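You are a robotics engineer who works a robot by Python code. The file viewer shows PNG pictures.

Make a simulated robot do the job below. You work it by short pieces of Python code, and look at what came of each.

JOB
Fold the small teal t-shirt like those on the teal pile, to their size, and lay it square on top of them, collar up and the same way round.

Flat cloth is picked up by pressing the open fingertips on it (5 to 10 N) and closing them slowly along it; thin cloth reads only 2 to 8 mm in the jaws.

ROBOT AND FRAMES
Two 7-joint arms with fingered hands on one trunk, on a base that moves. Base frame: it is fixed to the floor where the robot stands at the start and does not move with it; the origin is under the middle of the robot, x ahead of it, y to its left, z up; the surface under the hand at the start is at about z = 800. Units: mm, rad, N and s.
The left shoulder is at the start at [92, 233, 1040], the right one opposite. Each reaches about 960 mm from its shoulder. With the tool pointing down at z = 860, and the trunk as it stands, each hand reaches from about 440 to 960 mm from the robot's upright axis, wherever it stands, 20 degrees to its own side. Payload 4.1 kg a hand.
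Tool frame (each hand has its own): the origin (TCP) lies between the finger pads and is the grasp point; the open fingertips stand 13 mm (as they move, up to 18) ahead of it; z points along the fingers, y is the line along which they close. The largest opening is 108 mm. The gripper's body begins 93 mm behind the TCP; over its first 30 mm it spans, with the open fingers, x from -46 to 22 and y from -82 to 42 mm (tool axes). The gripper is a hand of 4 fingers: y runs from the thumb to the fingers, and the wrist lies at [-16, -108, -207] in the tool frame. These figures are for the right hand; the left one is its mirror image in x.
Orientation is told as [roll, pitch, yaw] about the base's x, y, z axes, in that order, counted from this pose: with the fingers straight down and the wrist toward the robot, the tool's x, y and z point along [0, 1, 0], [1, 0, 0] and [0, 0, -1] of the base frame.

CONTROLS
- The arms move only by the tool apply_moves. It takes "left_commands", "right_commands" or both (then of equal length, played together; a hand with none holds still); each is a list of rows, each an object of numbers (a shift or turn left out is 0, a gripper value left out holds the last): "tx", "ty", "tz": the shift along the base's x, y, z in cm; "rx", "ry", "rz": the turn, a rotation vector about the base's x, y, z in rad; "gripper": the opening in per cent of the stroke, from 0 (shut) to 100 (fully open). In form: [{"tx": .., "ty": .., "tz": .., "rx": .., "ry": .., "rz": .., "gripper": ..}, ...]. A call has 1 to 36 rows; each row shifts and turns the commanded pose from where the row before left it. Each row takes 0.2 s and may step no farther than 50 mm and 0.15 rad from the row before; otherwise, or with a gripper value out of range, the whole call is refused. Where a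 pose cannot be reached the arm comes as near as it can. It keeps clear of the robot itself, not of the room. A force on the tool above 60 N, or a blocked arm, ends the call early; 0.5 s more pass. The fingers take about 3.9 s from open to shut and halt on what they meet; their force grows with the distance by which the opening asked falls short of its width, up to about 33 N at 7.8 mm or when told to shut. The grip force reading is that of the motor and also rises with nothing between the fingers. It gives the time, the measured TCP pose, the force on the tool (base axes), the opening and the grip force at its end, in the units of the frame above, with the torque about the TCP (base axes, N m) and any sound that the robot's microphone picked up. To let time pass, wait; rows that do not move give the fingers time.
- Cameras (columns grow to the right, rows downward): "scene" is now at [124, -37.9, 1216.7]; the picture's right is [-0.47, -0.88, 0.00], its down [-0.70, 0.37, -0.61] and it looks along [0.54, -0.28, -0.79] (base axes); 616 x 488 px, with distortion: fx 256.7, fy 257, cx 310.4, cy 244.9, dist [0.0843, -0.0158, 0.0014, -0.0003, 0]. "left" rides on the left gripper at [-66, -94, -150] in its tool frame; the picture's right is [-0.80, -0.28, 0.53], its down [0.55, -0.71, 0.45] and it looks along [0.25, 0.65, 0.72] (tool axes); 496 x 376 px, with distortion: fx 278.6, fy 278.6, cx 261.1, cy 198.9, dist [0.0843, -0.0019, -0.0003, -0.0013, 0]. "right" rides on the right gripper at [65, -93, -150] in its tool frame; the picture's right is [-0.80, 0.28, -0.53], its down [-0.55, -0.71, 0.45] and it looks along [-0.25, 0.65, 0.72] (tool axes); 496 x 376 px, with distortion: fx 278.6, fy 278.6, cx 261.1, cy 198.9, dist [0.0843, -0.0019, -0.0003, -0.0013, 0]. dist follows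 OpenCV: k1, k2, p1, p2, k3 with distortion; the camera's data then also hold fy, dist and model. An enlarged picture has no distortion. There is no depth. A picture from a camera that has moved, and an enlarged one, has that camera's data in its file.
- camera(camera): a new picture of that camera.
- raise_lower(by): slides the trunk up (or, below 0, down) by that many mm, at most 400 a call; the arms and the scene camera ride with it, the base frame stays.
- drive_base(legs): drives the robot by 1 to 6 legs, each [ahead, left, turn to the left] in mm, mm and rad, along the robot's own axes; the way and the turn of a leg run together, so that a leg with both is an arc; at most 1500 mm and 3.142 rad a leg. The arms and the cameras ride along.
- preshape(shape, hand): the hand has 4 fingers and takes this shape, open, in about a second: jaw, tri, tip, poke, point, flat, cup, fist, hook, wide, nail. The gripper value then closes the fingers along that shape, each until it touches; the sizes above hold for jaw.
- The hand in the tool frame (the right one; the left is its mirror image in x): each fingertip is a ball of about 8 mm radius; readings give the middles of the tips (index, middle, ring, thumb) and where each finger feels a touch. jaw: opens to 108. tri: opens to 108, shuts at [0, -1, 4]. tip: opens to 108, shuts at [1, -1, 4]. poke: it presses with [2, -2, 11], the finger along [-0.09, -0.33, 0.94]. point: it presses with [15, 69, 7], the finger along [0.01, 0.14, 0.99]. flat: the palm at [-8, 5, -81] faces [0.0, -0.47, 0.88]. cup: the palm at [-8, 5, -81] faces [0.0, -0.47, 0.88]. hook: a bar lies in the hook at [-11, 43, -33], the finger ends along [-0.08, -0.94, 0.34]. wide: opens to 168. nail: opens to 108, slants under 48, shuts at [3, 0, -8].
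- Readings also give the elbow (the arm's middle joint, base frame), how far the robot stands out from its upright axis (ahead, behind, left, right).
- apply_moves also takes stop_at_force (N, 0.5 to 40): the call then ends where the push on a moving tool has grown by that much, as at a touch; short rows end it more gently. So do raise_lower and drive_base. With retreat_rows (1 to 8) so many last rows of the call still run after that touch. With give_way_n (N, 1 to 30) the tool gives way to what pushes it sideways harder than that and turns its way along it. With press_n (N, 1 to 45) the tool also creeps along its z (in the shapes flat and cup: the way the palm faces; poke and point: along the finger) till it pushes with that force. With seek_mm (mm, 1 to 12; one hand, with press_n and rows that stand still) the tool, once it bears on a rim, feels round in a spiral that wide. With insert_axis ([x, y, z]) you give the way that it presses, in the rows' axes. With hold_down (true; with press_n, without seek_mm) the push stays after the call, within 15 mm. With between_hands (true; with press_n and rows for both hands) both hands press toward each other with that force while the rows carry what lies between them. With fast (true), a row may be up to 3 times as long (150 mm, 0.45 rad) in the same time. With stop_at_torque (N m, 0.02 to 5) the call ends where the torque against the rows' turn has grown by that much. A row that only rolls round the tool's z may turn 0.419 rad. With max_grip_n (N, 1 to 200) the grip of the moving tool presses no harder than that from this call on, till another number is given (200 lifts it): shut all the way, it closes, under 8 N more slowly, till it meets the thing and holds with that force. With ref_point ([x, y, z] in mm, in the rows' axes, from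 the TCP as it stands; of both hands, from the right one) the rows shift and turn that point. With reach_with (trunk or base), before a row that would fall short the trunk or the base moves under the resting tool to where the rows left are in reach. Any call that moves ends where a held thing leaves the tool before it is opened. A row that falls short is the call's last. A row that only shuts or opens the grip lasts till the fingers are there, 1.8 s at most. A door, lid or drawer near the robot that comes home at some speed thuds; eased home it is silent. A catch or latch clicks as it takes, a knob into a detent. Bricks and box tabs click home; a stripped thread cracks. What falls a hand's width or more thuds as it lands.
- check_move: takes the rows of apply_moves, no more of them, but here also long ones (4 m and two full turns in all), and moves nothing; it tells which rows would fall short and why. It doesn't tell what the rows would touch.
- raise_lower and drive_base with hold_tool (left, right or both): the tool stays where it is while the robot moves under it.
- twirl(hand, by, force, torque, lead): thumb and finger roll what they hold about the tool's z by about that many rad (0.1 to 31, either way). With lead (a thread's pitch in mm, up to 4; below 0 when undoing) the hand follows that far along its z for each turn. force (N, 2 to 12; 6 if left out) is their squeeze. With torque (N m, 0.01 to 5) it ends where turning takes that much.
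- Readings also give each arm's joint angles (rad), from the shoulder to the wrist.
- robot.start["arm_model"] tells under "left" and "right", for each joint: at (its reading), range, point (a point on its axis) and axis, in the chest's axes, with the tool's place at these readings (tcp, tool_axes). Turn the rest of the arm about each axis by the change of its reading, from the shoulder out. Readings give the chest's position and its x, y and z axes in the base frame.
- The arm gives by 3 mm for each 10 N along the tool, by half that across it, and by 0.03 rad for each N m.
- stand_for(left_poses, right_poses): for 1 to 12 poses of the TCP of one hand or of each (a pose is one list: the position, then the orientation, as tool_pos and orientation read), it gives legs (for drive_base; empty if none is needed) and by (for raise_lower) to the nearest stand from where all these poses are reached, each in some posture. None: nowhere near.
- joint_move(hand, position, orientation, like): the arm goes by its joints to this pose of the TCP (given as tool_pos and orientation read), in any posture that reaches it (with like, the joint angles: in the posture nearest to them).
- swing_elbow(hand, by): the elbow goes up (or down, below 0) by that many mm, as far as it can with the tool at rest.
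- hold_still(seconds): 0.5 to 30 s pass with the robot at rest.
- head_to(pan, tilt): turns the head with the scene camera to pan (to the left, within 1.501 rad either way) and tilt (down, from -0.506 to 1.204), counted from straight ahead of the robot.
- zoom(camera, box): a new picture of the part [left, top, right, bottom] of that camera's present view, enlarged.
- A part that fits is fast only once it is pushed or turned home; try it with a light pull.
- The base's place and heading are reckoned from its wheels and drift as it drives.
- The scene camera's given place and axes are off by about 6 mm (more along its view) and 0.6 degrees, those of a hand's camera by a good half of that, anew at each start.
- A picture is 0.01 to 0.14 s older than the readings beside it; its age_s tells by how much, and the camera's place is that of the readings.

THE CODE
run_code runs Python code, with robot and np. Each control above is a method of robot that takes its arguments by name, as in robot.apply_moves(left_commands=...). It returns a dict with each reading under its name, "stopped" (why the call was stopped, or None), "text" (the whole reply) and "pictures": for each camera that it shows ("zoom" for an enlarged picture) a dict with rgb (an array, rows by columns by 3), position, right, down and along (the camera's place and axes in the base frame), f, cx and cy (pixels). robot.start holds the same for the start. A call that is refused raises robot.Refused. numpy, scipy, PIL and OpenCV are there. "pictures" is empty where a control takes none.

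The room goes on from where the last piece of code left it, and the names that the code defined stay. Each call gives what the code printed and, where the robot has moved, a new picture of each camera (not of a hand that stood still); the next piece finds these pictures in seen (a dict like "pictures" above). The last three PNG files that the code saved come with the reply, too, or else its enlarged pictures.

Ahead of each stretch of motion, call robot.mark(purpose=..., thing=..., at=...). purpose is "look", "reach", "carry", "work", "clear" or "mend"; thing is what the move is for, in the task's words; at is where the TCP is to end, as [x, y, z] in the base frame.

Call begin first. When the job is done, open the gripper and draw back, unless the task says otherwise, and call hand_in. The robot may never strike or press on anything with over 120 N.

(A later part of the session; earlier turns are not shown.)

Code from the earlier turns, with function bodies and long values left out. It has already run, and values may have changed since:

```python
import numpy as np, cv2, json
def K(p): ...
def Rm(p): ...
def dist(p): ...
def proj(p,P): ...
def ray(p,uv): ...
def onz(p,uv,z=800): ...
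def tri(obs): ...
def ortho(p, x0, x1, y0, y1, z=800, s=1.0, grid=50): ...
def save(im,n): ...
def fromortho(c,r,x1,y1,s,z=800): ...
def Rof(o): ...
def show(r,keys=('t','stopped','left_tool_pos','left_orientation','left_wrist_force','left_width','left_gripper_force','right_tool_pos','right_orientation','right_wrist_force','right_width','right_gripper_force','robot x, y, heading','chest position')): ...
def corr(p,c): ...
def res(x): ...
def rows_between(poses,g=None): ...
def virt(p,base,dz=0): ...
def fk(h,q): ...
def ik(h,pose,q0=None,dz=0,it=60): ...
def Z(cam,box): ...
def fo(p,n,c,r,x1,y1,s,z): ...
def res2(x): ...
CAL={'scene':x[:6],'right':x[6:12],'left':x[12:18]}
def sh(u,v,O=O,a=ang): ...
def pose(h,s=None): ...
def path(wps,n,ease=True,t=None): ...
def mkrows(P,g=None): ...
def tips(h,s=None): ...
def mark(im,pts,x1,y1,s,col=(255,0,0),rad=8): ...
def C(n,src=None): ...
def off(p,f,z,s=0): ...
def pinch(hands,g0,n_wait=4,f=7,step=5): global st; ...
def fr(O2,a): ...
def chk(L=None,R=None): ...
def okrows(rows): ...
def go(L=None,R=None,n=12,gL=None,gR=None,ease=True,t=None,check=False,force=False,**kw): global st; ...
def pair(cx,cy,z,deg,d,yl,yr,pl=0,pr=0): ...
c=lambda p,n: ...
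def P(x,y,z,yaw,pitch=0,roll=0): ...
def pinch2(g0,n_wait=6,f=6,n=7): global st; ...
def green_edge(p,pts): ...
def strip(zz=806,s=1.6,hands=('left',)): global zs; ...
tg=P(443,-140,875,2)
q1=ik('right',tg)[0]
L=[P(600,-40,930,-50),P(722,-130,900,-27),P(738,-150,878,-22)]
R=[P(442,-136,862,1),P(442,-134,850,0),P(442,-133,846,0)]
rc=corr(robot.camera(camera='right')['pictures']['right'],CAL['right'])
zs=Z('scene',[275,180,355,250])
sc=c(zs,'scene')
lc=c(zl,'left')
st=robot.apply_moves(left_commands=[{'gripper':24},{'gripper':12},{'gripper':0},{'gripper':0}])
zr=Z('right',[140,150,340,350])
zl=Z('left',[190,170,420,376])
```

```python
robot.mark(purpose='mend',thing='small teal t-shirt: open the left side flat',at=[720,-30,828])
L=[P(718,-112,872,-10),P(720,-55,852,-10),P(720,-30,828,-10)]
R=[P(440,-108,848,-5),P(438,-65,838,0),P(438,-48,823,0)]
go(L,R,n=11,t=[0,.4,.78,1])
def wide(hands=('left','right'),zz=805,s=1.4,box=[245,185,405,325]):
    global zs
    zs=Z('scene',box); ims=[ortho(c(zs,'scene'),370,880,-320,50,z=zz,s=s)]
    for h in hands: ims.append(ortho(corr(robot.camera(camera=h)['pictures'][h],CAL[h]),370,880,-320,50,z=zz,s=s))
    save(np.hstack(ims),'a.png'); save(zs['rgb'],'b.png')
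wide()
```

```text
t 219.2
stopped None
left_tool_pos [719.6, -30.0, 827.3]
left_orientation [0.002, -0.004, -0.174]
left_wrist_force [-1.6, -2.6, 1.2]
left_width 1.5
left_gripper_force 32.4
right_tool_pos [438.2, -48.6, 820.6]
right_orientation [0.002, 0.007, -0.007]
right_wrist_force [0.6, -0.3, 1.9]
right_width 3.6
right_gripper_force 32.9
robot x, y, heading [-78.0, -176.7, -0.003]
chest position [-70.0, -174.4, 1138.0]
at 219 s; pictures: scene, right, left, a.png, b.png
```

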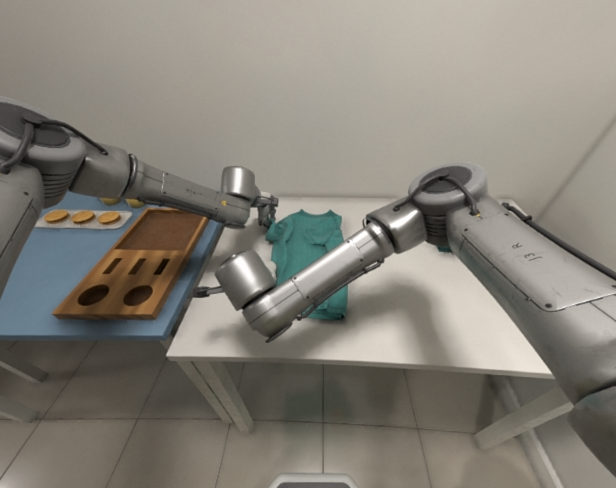

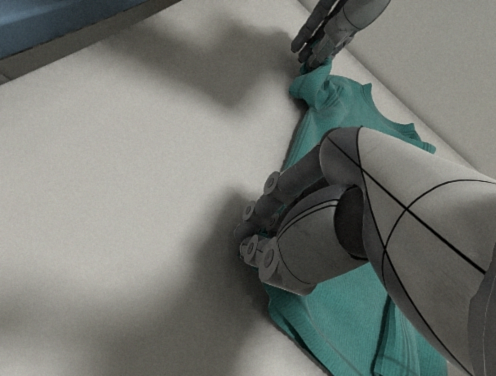

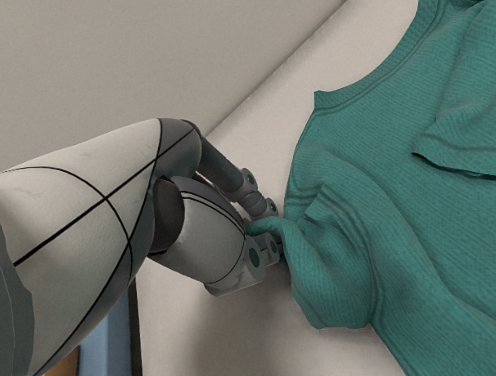

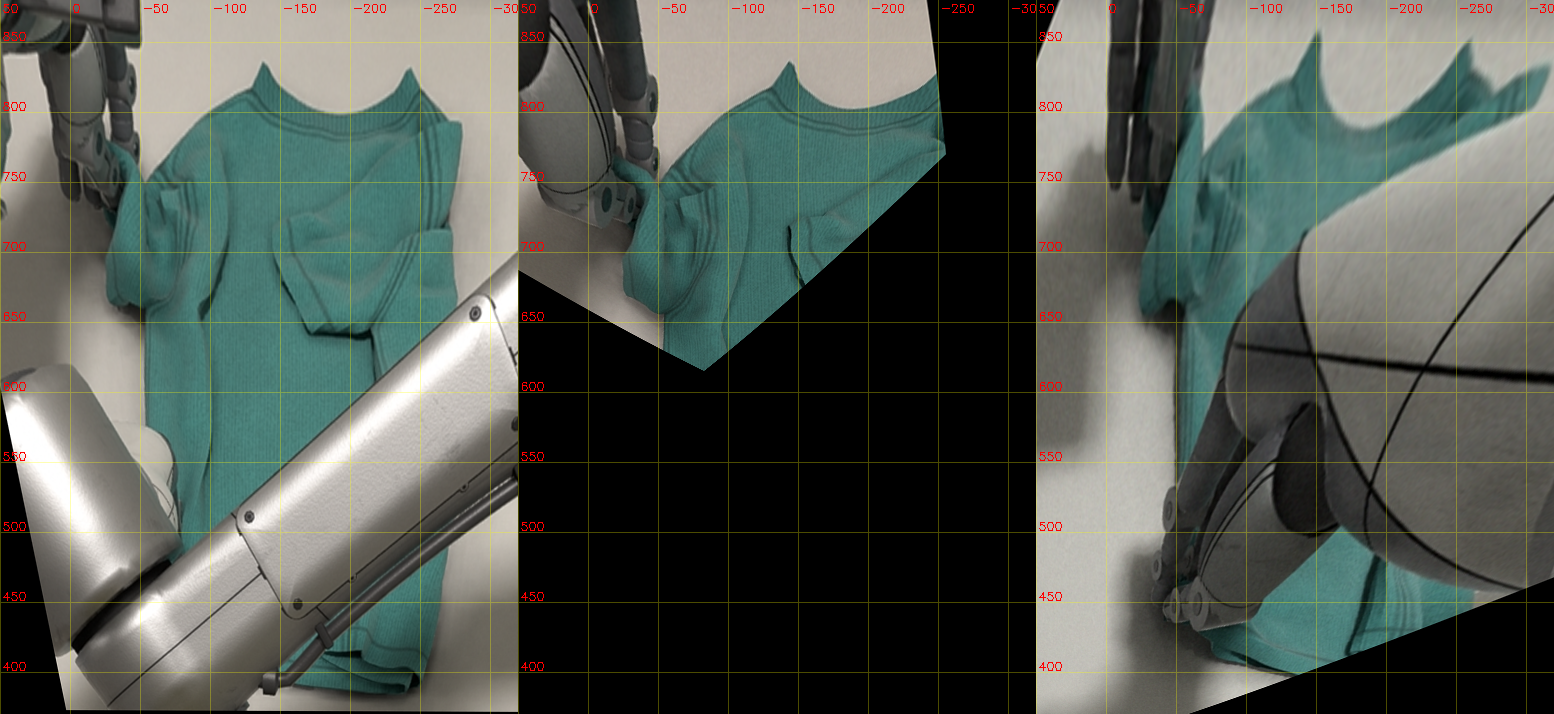

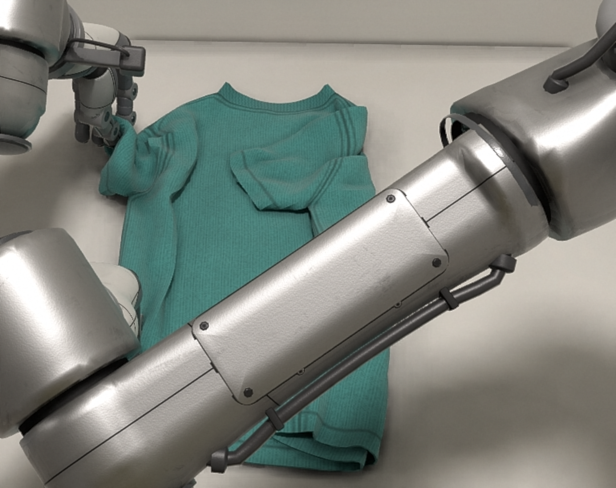

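```python
zl=Z('left',[230,160,420,345]); zs2=Z('scene',[250,195,310,255]); zr=Z('right',[270,45,370,135])
save(cv2.resize(zl['rgb'],None,fx=1.8,fy=1.8,interpolation=cv2.INTER_CUBIC),'a.png'); save(zs2['rgb'],'b.png'); save(zr['rgb'],'c.png')
```

```text
at 219 s; pictures: a.png, b.png, c.png
```

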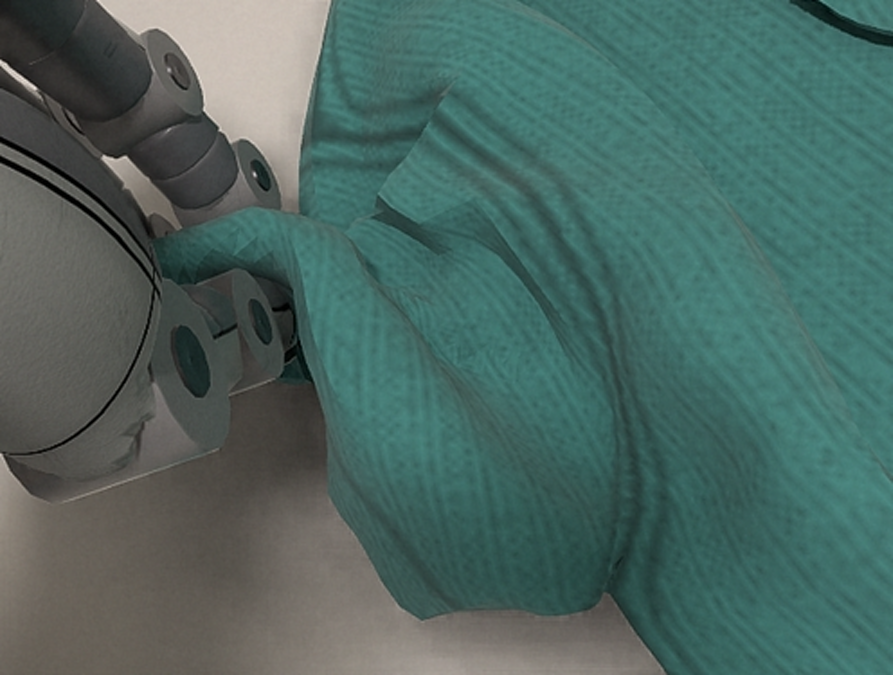

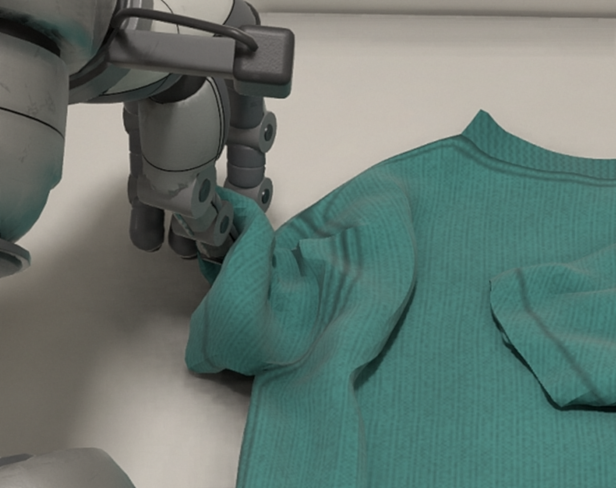

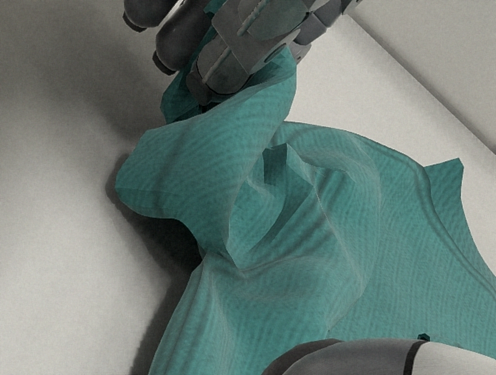

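```python
go([P(728,-5,838,-10),P(733,18,832,-10)],None,n=5)
zl=Z('left',[200,120,450,376]); zs2=Z('scene',[235,190,315,260])
wide(hands=('left',))
save(cv2.resize(zl['rgb'],None,fx=1.6,fy=1.6,interpolation=cv2.INTER_CUBIC),'b.png'); save(zs2['rgb'],'c.png')
```

```text
t 220.7
stopped None
left_tool_pos [733.4, 18.2, 832.4]
left_orientation [-0.002, 0.0, -0.174]
left_wrist_force [-2.0, -3.7, -0.4]
left_width 1.5
left_gripper_force 32.7
right_tool_pos [438.3, -48.4, 819.8]
right_orientation [0.002, 0.007, -0.007]
right_wrist_force [0.8, -0.2, 2.4]
right_width 3.6
right_gripper_force 33.0
robot x, y, heading [-78.0, -176.7, -0.003]
chest position [-70.1, -174.3, 1137.8]
at 221 s; pictures: scene, left, a.png, b.png, c.png
```

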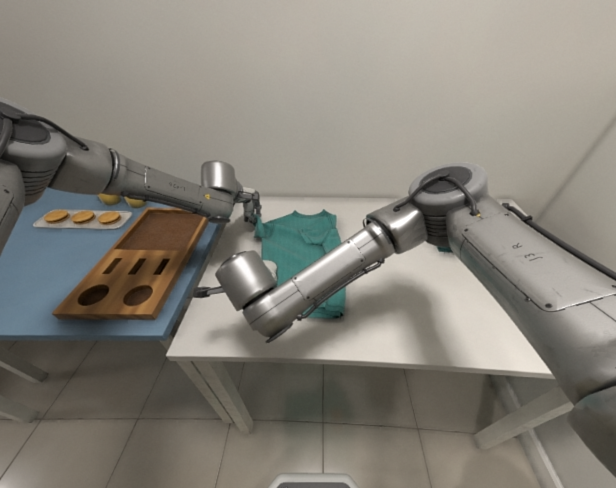

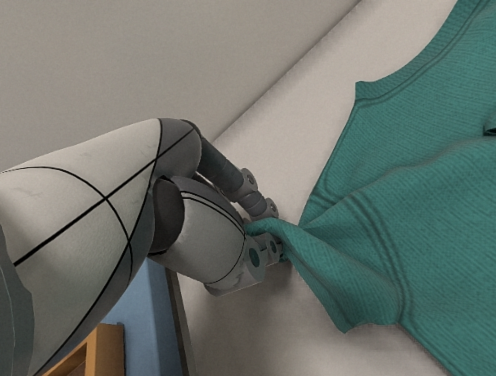

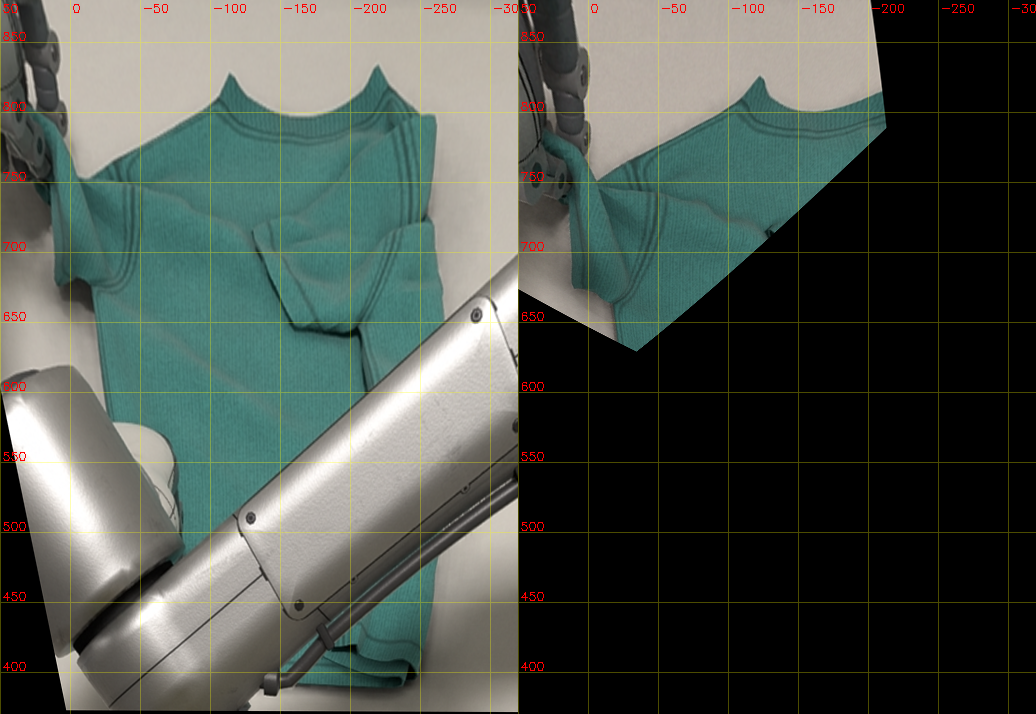

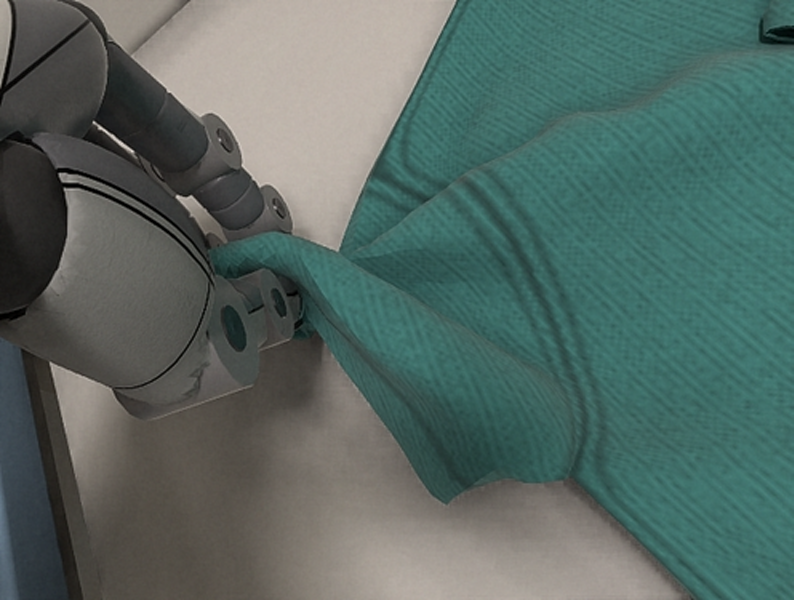

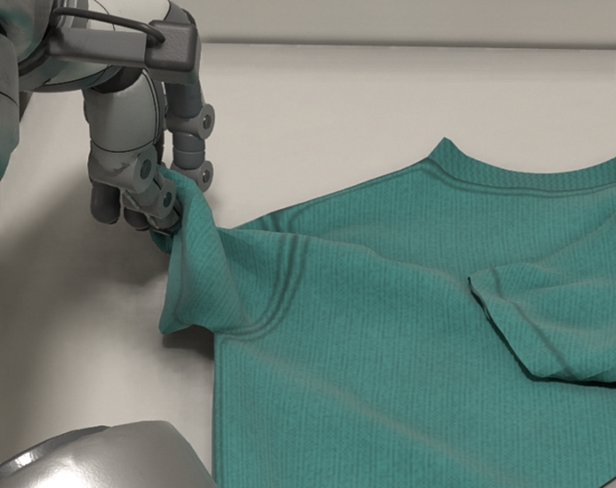

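```python
st=robot.apply_moves(left_commands=[{'gripper':20,'tz':0.5},{'gripper':40,'tz':0.8},{'gripper':40,'tz':1.5,'ty':0.3}])
go([P(715,45,890,-45)],None,n=5,gL=36)
zl=Z('left',[200,150,450,376]); zs2=Z('scene',[235,190,315,260])
wide(hands=('left',))
save(cv2.resize(zl['rgb'],None,fx=1.6,fy=1.6,interpolation=cv2.INTER_CUBIC),'b.png'); save(zs2['rgb'],'c.png')
```

```text
t 224.0
stopped None
left_tool_pos [714.8, 45.5, 889.8]
left_orientation [-0.004, -0.003, -0.787]
left_wrist_force [-0.1, -2.3, -0.7]
left_width 40.5
left_gripper_force 0.0
right_tool_pos [438.3, -48.3, 820.0]
right_orientation [0.002, 0.007, -0.007]
right_wrist_force [0.1, -0.5, 1.7]
right_width 3.6
right_gripper_force 32.6
robot x, y, heading [-78.0, -176.7, -0.003]
chest position [-70.1, -173.9, 1138.6]
at 224 s; pictures: scene, left, a.png, b.png, c.png
```

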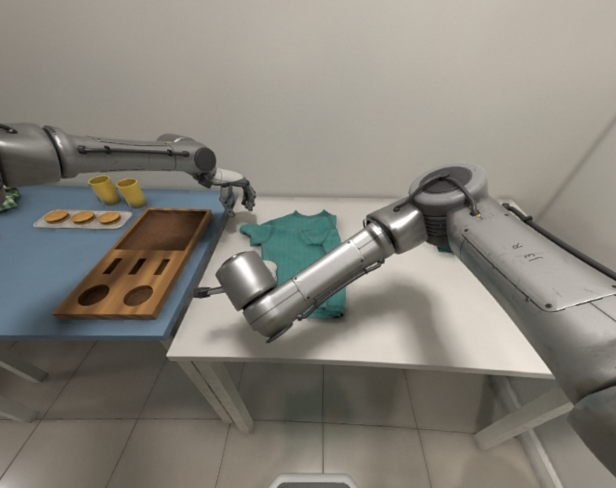

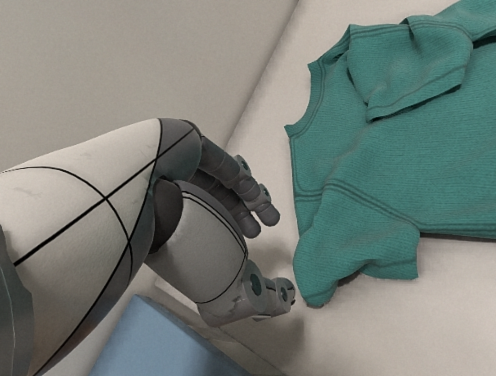

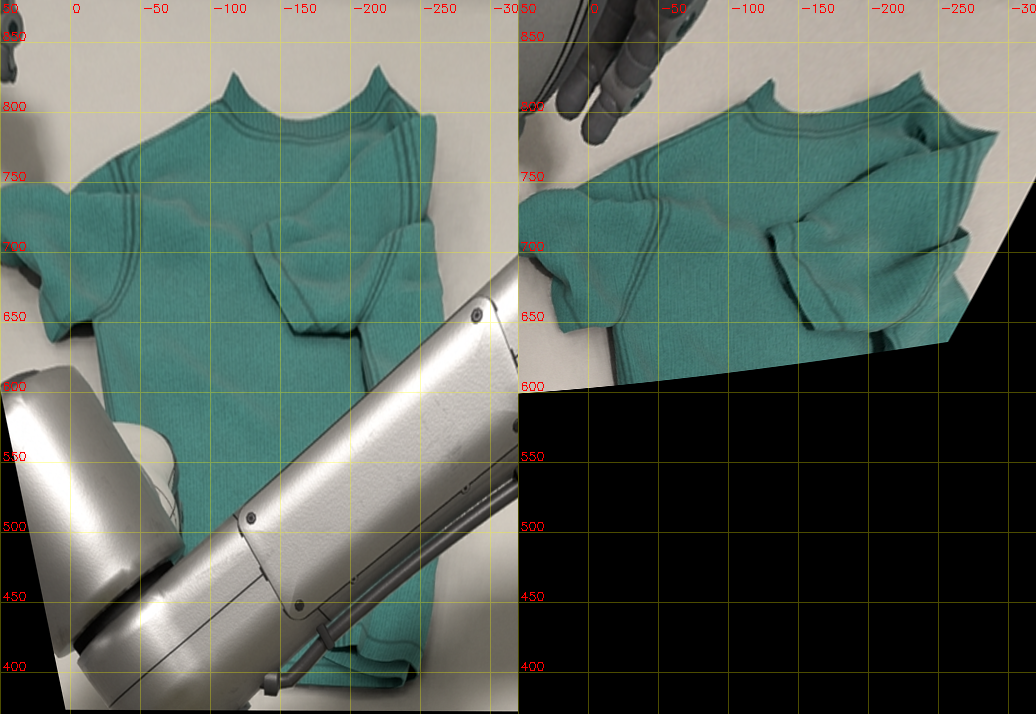

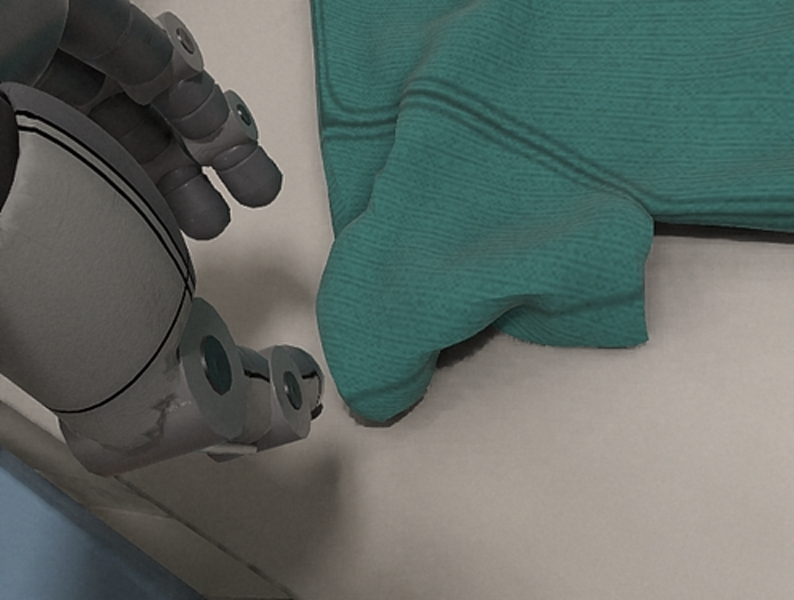

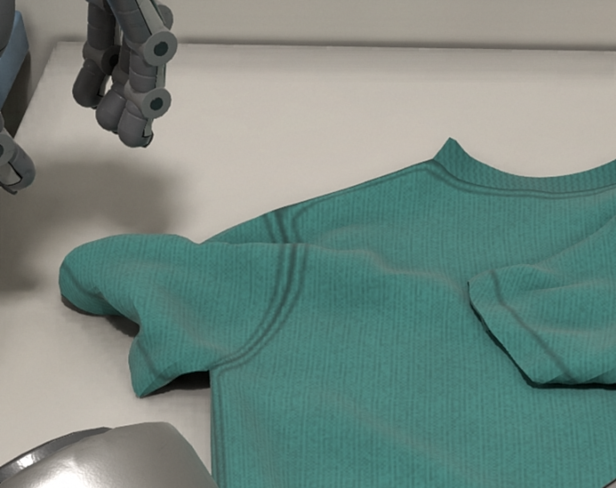

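```python
zr=Z('right',[215,205,385,376]); zs2=Z('scene',[245,235,365,335])
save(cv2.resize(zr['rgb'],None,fx=1.8,fy=1.8,interpolation=cv2.INTER_CUBIC),'a.png'); save(zs2['rgb'],'b.png'); save(robot.camera(camera='right')['pictures']['right']['rgb'],'c.png')
```

```text
at 224 s; pictures: a.png, b.png, c.png
```

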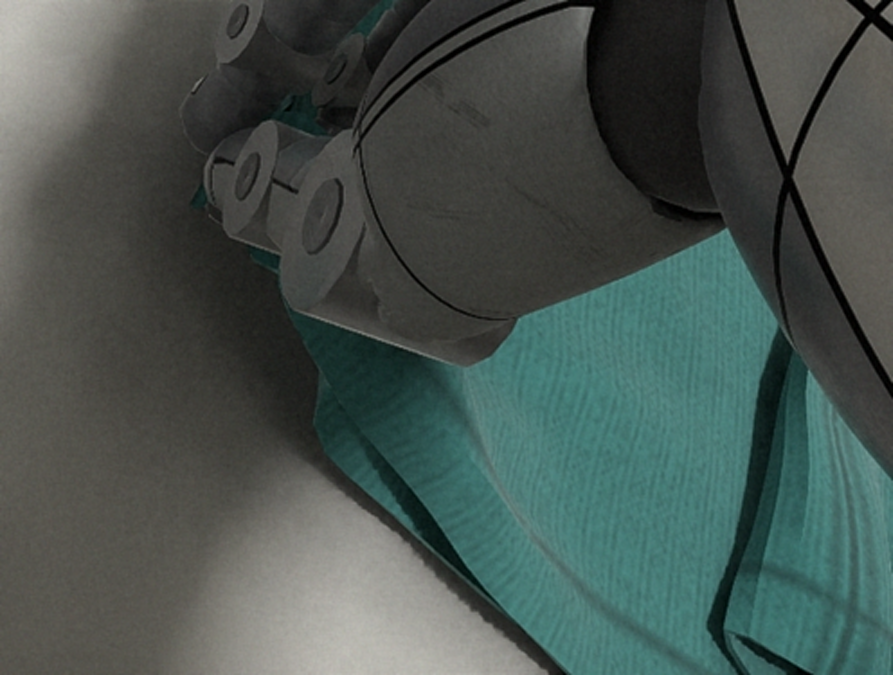

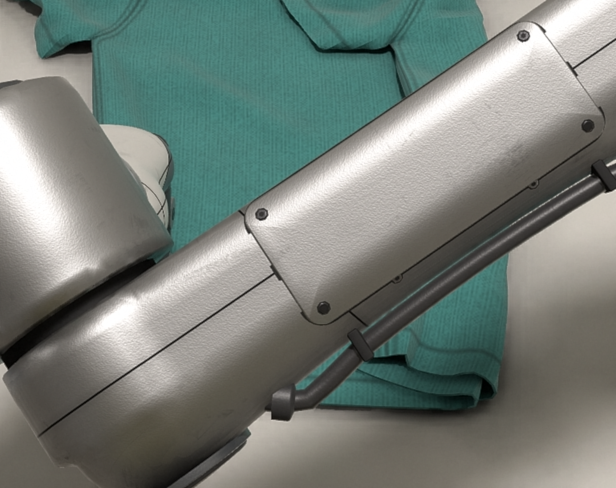

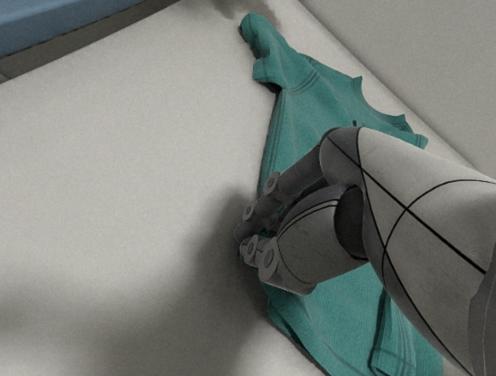

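```python
zl=Z('left',[250,180,440,325]); zs2=Z('scene',[232,210,290,256]); zr=Z('right',[215,0,325,100])
save(np.hstack([ortho(c(zl,'left'),610,800,-80,100,z=810,s=3),ortho(c(zs2,'scene'),610,800,-80,100,z=810,s=3)]),'a.png'); save(zr['rgb'],'b.png')
L=[P(716,50,860,-65),P(716,50,815,-65),P(712,10,880,-65),P(712,-85,930,-65),P(712,-160,895,-70,.15),P(712,-198,832,-70,.25)]
R=[pose('right'),pose('right'),P(428,-55,838,0,0,.15),P(426,-85,848,0,0,.3),P(426,-105,842,0,0,.45),P(426,-118,832,0,0,.5)]
chk(L,R)
```

```text
every row is in reach
at 224 s; pictures: scene, a.png, b.png
```

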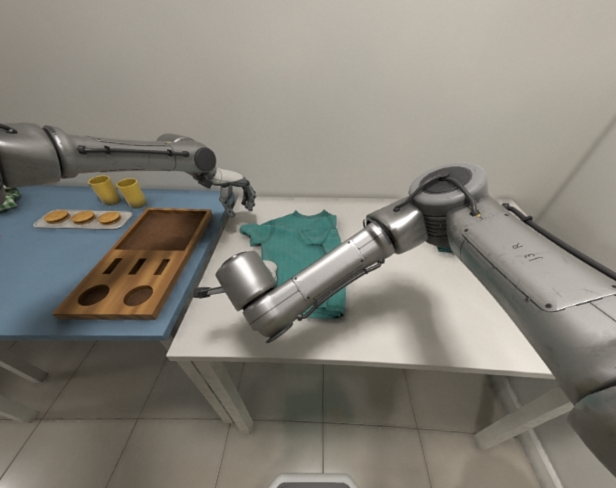

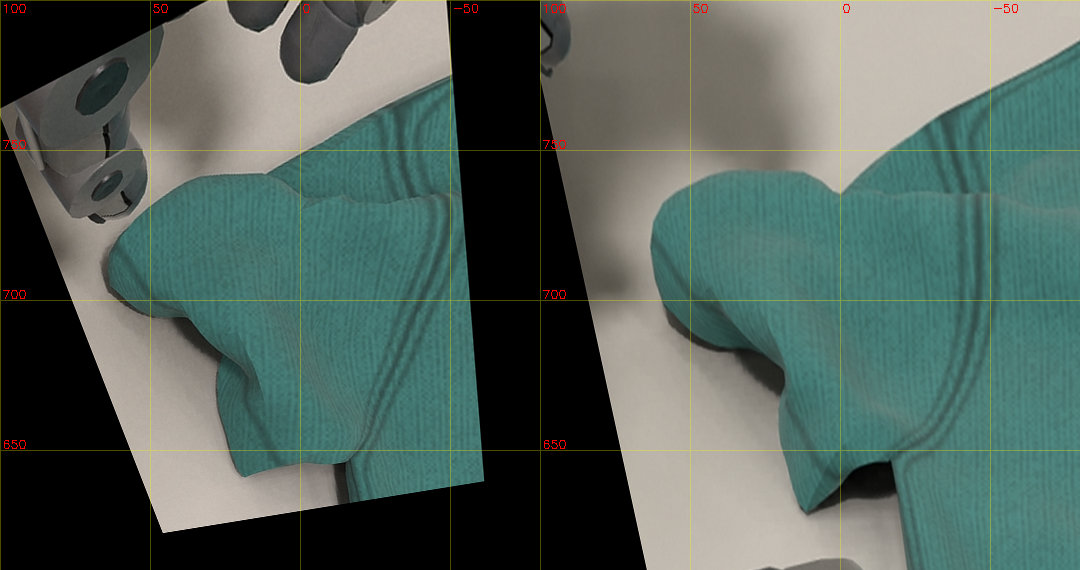

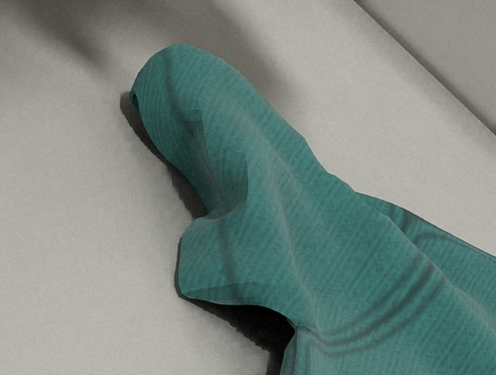

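```python
robot.mark(purpose='reach',thing='small teal t-shirt: left cuff',at=[714,47,814])
go([P(714,47,850,-62,-.05),P(714,47,821,-62,-.06)],None,n=6,gL=36)
pinch2({'left':36},f=7,n_wait=6)
robot.mark(purpose='work',thing='small teal t-shirt: fold the left side in',at=[712,-198,832])
go([P(712,30,852,-63),P(710,-20,900,-65),P(710,-78,922,-66)],[P(430,-50,830,0,0,.08),P(427,-62,841,0,0,.18),P(426,-82,847,0,0,.3)],n=9,t=[0,.27,.65,1])
zl=Z('left',[200,150,450,376]); zr=Z('right',[200,0,420,200]); zs2=Z('scene',[245,165,365,275])
```

```text
t 225.8
stopped None
left_tool_pos [714.0, 47.1, 820.9]
left_orientation [0.005, -0.052, -1.08]
left_wrist_force [-0.3, -1.0, 0.8]
left_width 40.5
left_gripper_force 0.0
right_tool_pos [438.1, -48.3, 820.1]
right_orientation [0.002, 0.007, -0.007]
right_wrist_force [0.1, -0.8, 2.0]
right_width 3.6
right_gripper_force 33.5
robot x, y, heading [-78.0, -176.7, -0.003]
chest position [-70.1, -174.0, 1139.2]
t 230.8
stopped None
left_tool_pos [714.6, 46.0, 812.3]
left_orientation [0.0, -0.063, -1.079]
left_wrist_force [-2.3, -1.1, 8.2]
left_width 4.8
left_gripper_force 32.4
right_tool_pos [437.8, -48.4, 820.4]
right_orientation [0.002, 0.005, -0.007]
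right_wrist_force [0.2, -1.1, 1.6]
right_width 3.6
right_gripper_force 33.2
robot x, y, heading [-78.0, -176.7, -0.003]
chest position [-71.2, -174.2, 1139.3]
left [[-12.6, 9.1, 2.7], [10.0, 10.4, 3.3], [27.0, 6.1, -0.2], [-3.0, -1.2, -0.3]]
t 233.3
stopped None
left_tool_pos [709.8, -78.9, 918.5]
left_orientation [0.003, 0.007, -1.15]
left_wrist_force [0.4, 0.0, -1.9]
left_width 2.7
left_gripper_force 33.9
right_tool_pos [425.9, -82.4, 846.7]
right_orientation [0.295, 0.0, 0.0]
right_wrist_force [-1.7, 0.6, -0.3]
right_width 3.6
right_gripper_force 33.1
robot x, y, heading [-78.0, -176.7, -0.003]
chest position [-70.0, -174.9, 1136.1]
at 233 s; pictures: scene, right, left, 331_zoom.png, 332_zoom.png, 333_zoom.png
```

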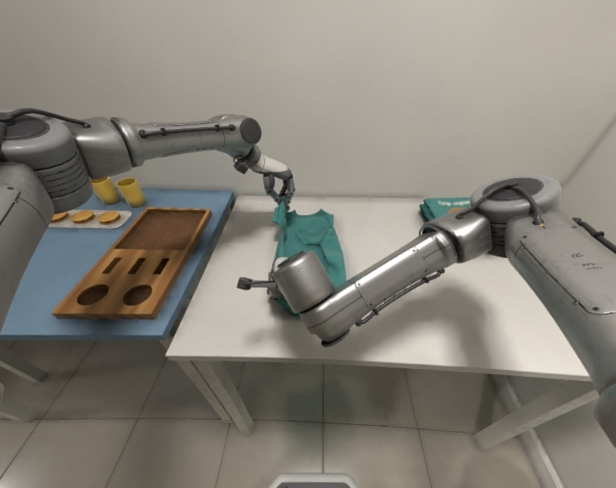

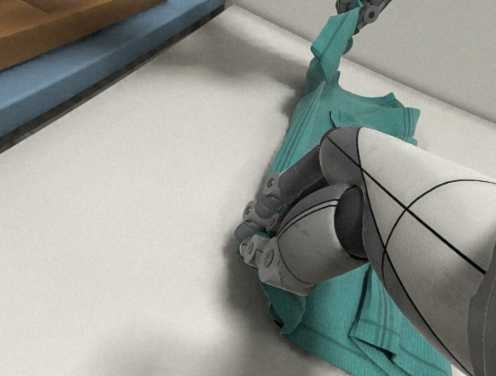

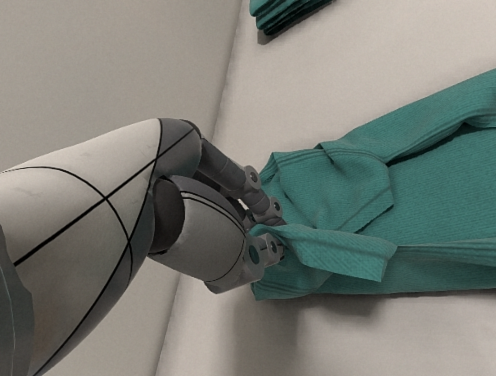

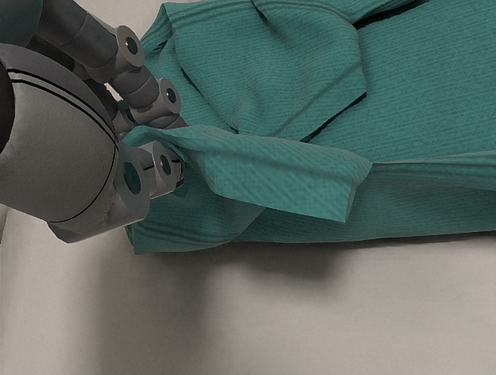

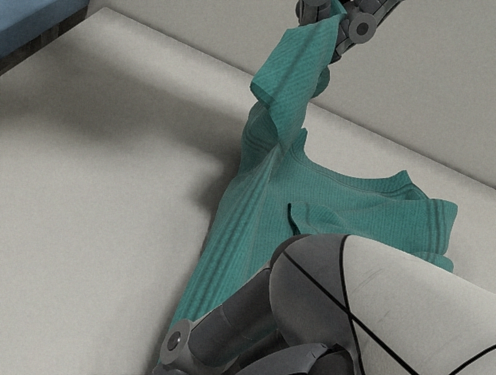

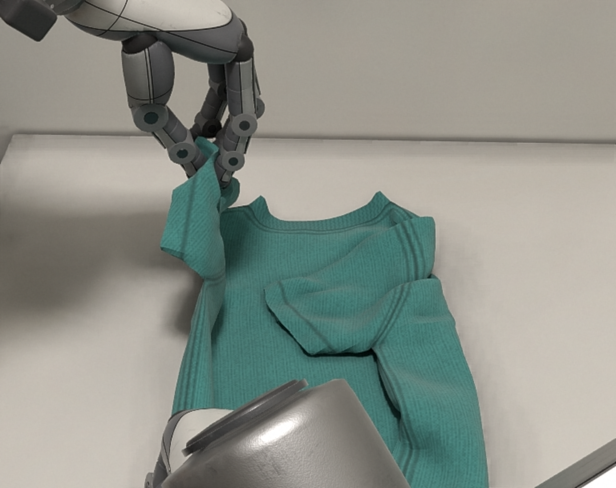

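```python
go([P(711,-130,900,-68,.1),P(712,-165,866,-70,.2),P(712,-176,842,-70,.25)],[P(426,-98,845,0,0,.4),P(426,-108,838,0,0,.48),P(426,-112,832,0,0,.5)],n=8,t=[0,.42,.78,1])
def strip(zz=806,s=1.6,hands=('left',),box=[255,185,385,325]):
    global zs
    zs=Z('scene',box); ims=[ortho(c(zs,'scene'),370,870,-300,-30,z=zz,s=s)]
    for h in hands: ims.append(ortho(corr(robot.camera(camera=h)['pictures'][h],CAL[h]),370,870,-300,-30,z=zz,s=s))
    save(np.hstack(ims),'a.png'); save(zs['rgb'],'b.png')
strip(hands=('left','right'))
```

```text
t 236.3
stopped None
left_tool_pos [712.7, -174.7, 842.2]
left_orientation [0.0, 0.248, -1.225]
left_wrist_force [-1.2, -3.9, -0.2]
left_width 1.8
left_gripper_force 32.8
right_tool_pos [426.5, -111.3, 831.9]
right_orientation [0.499, -0.003, 0.0]
right_wrist_force [-0.1, -0.7, 1.0]
right_width 3.3
right_gripper_force 32.9
robot x, y, heading [-78.0, -176.7, -0.003]
chest position [-70.0, -176.0, 1137.3]
at 236 s; pictures: scene, right, left, a.png, b.png
```

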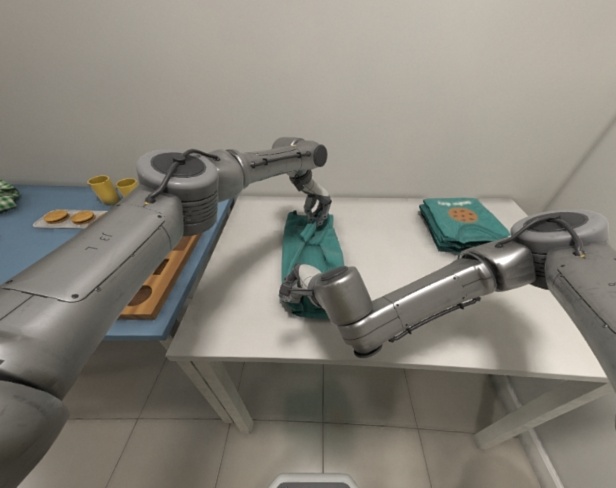

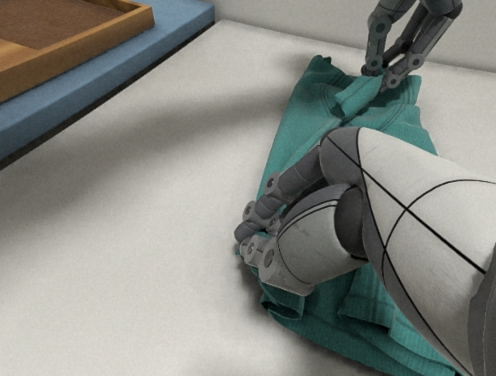

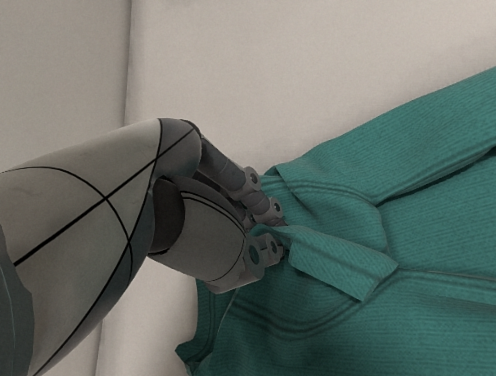

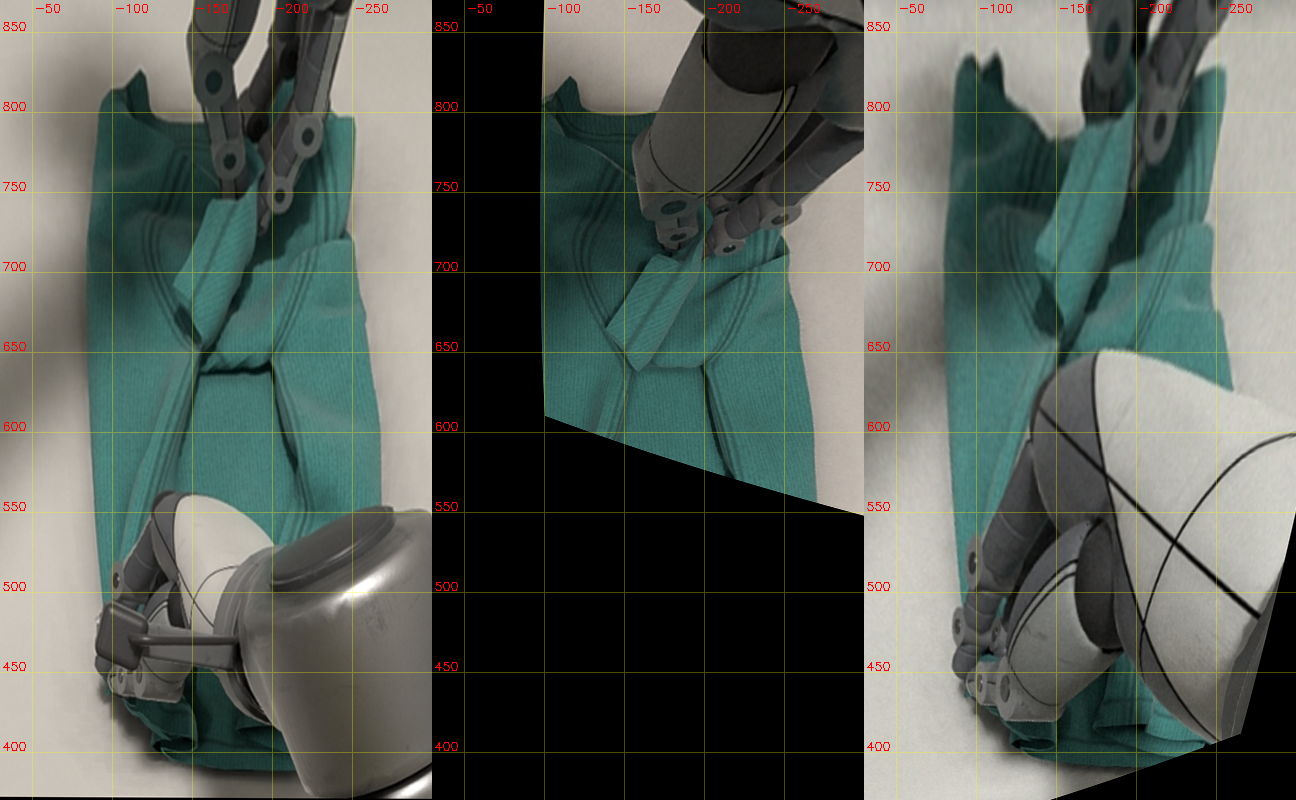

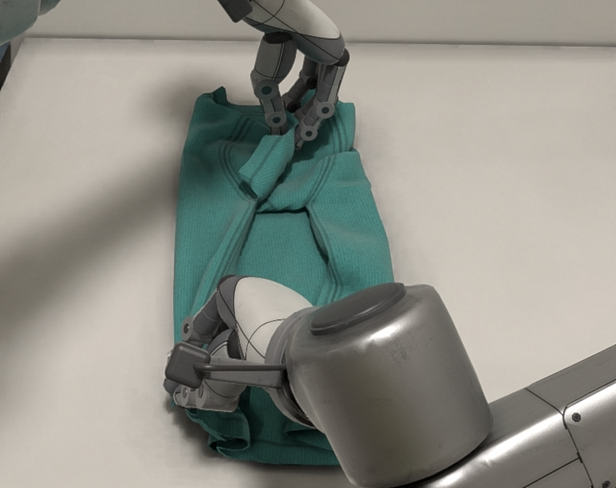

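```python
go([P(715,-160,838,-70,.15),P(716,-158,827,-70,.1)],[P(425,-108,830,0,0,.4),P(425,-106,826,0,0,.3)],n=4,t=[0,.5,1])
robot.mark(purpose='clear',thing='small teal t-shirt: left flap',at=[600,20,930])
st=robot.apply_moves(left_commands=[{'gripper':14,'ty':-0.4,'tz':0.2},{'gripper':26,'ty':-0.6,'tz':0.6}],right_commands=[{'gripper':14,'tx':-0.3},{'gripper':28,'tz':0.6}])
L=[P(716,-168,872,-68,.05),P(690,-110,915,-55),P(590,20,930,-35)]
R=[P(424,-110,868,0,0,.2),P(440,-190,910,12,0,.05),P(480,-370,930,30)]
go(L,R,n=13,gL=38,gR=38,t=[0,.22,.55,1])
strip(hands=('left','right'))
```

```text
t 238.5
stopped None
left_tool_pos [715.2, -157.9, 826.7]
left_orientation [0.002, 0.105, -1.223]
left_wrist_force [-0.6, -1.6, 1.8]
left_width 1.8
left_gripper_force 33.2
right_tool_pos [424.2, -105.7, 825.9]
right_orientation [0.304, 0.002, 0.0]
right_wrist_force [0.6, -0.2, 1.5]
right_width 3.3
right_gripper_force 33.1
robot x, y, heading [-78.0, -176.7, -0.003]
chest position [-70.0, -175.6, 1137.1]
t 242.8
stopped None
left_tool_pos [589.3, 20.2, 929.6]
left_orientation [-0.002, -0.005, -0.607]
left_wrist_force [-0.3, -3.7, 0.2]
left_width 40.8
left_gripper_force 0.1
right_tool_pos [480.6, -370.0, 930.6]
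right_orientation [0.004, -0.002, 0.524]
right_wrist_force [-0.1, -0.3, 1.5]
right_width 40.5
right_gripper_force 0.0
robot x, y, heading [-78.0, -176.7, -0.003]
chest position [-70.9, -175.6, 1138.9]
at 243 s; pictures: scene, right, left, a.png, b.png
```

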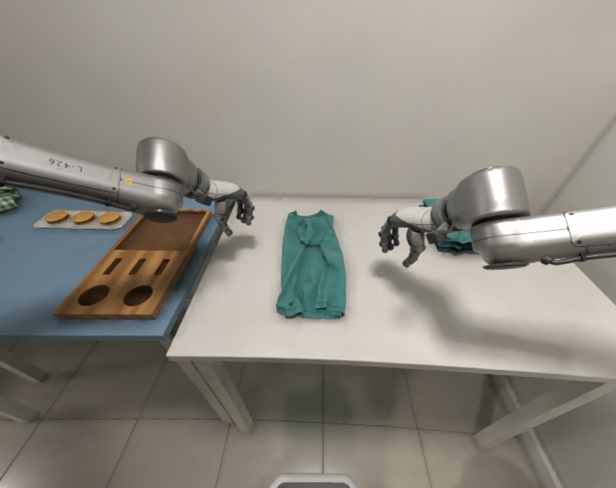

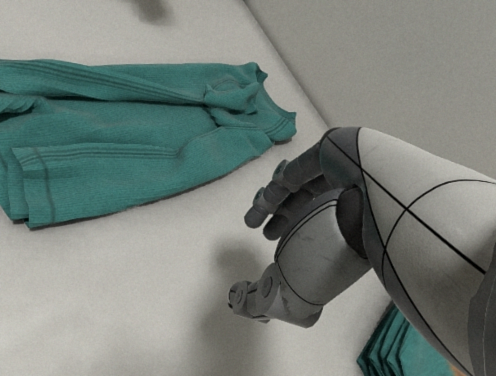

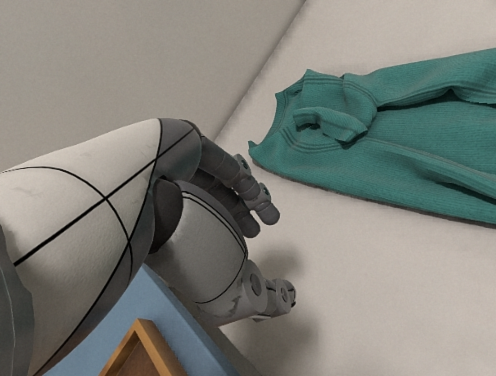

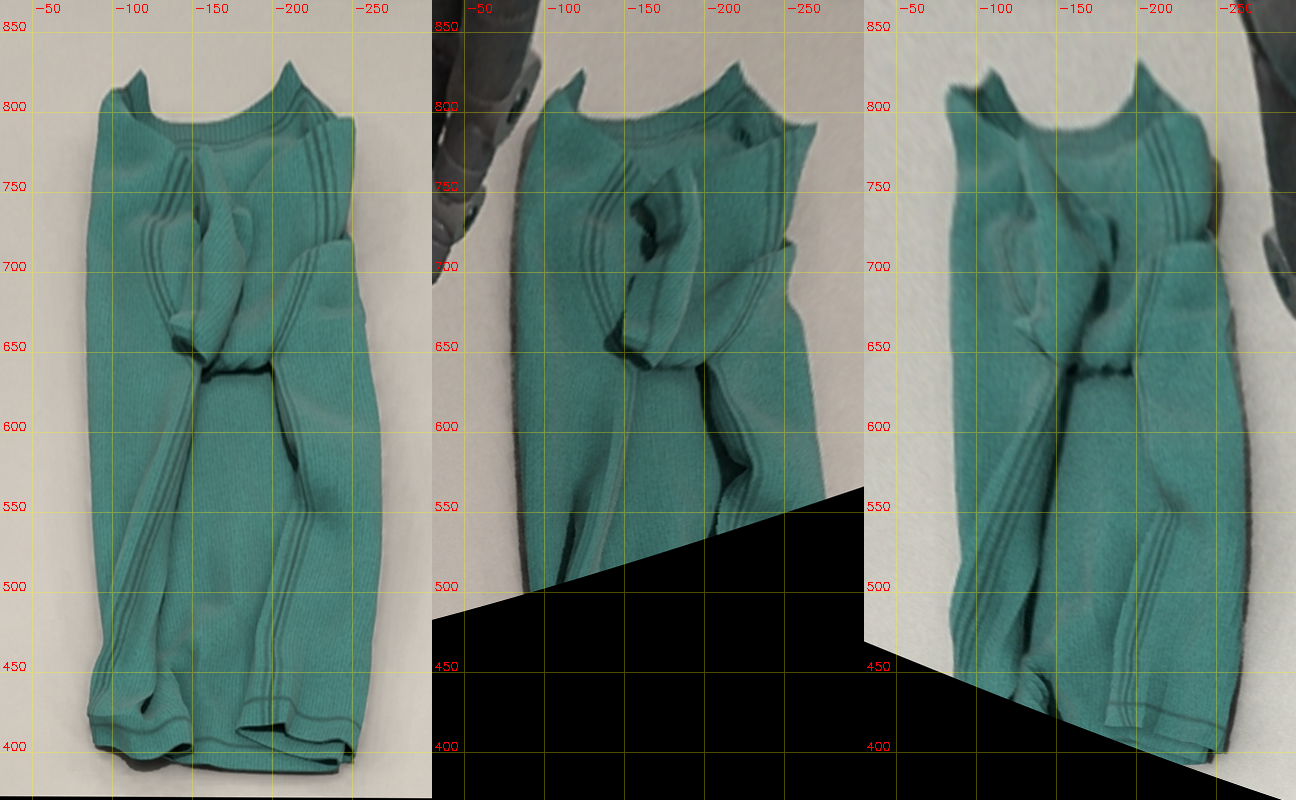

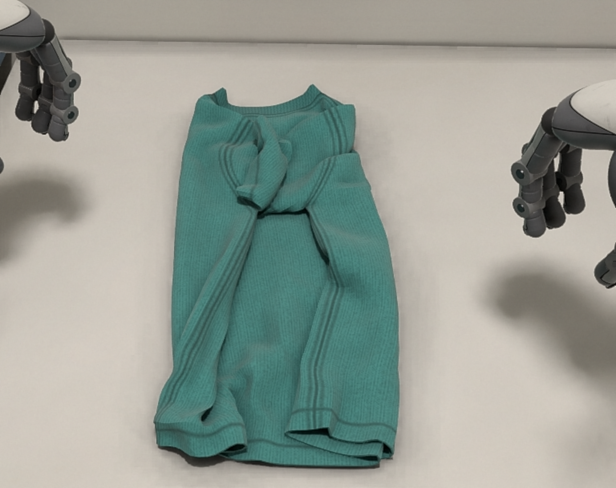

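```python
P9=dict(seen); z9=zs
z1_=Z('scene',[278,200,342,251]); z2_=Z('scene',[270,275,350,338]); z3_=Z('left',[240,60,390,175]); z4_=Z('right',[170,50,305,155]); z5_=Z('right',[0,50,130,235])
save(np.hstack([z1_['rgb'],z2_['rgb']]),'a.png'); save(np.hstack([cv2.resize(q['rgb'],None,fx=1.4,fy=1.4,interpolation=cv2.INTER_CUBIC) for q in (z3_,z4_)]),'b.png'); save(z5_['rgb'],'c.png')
```

```text
at 243 s; pictures: a.png, b.png, c.png
```

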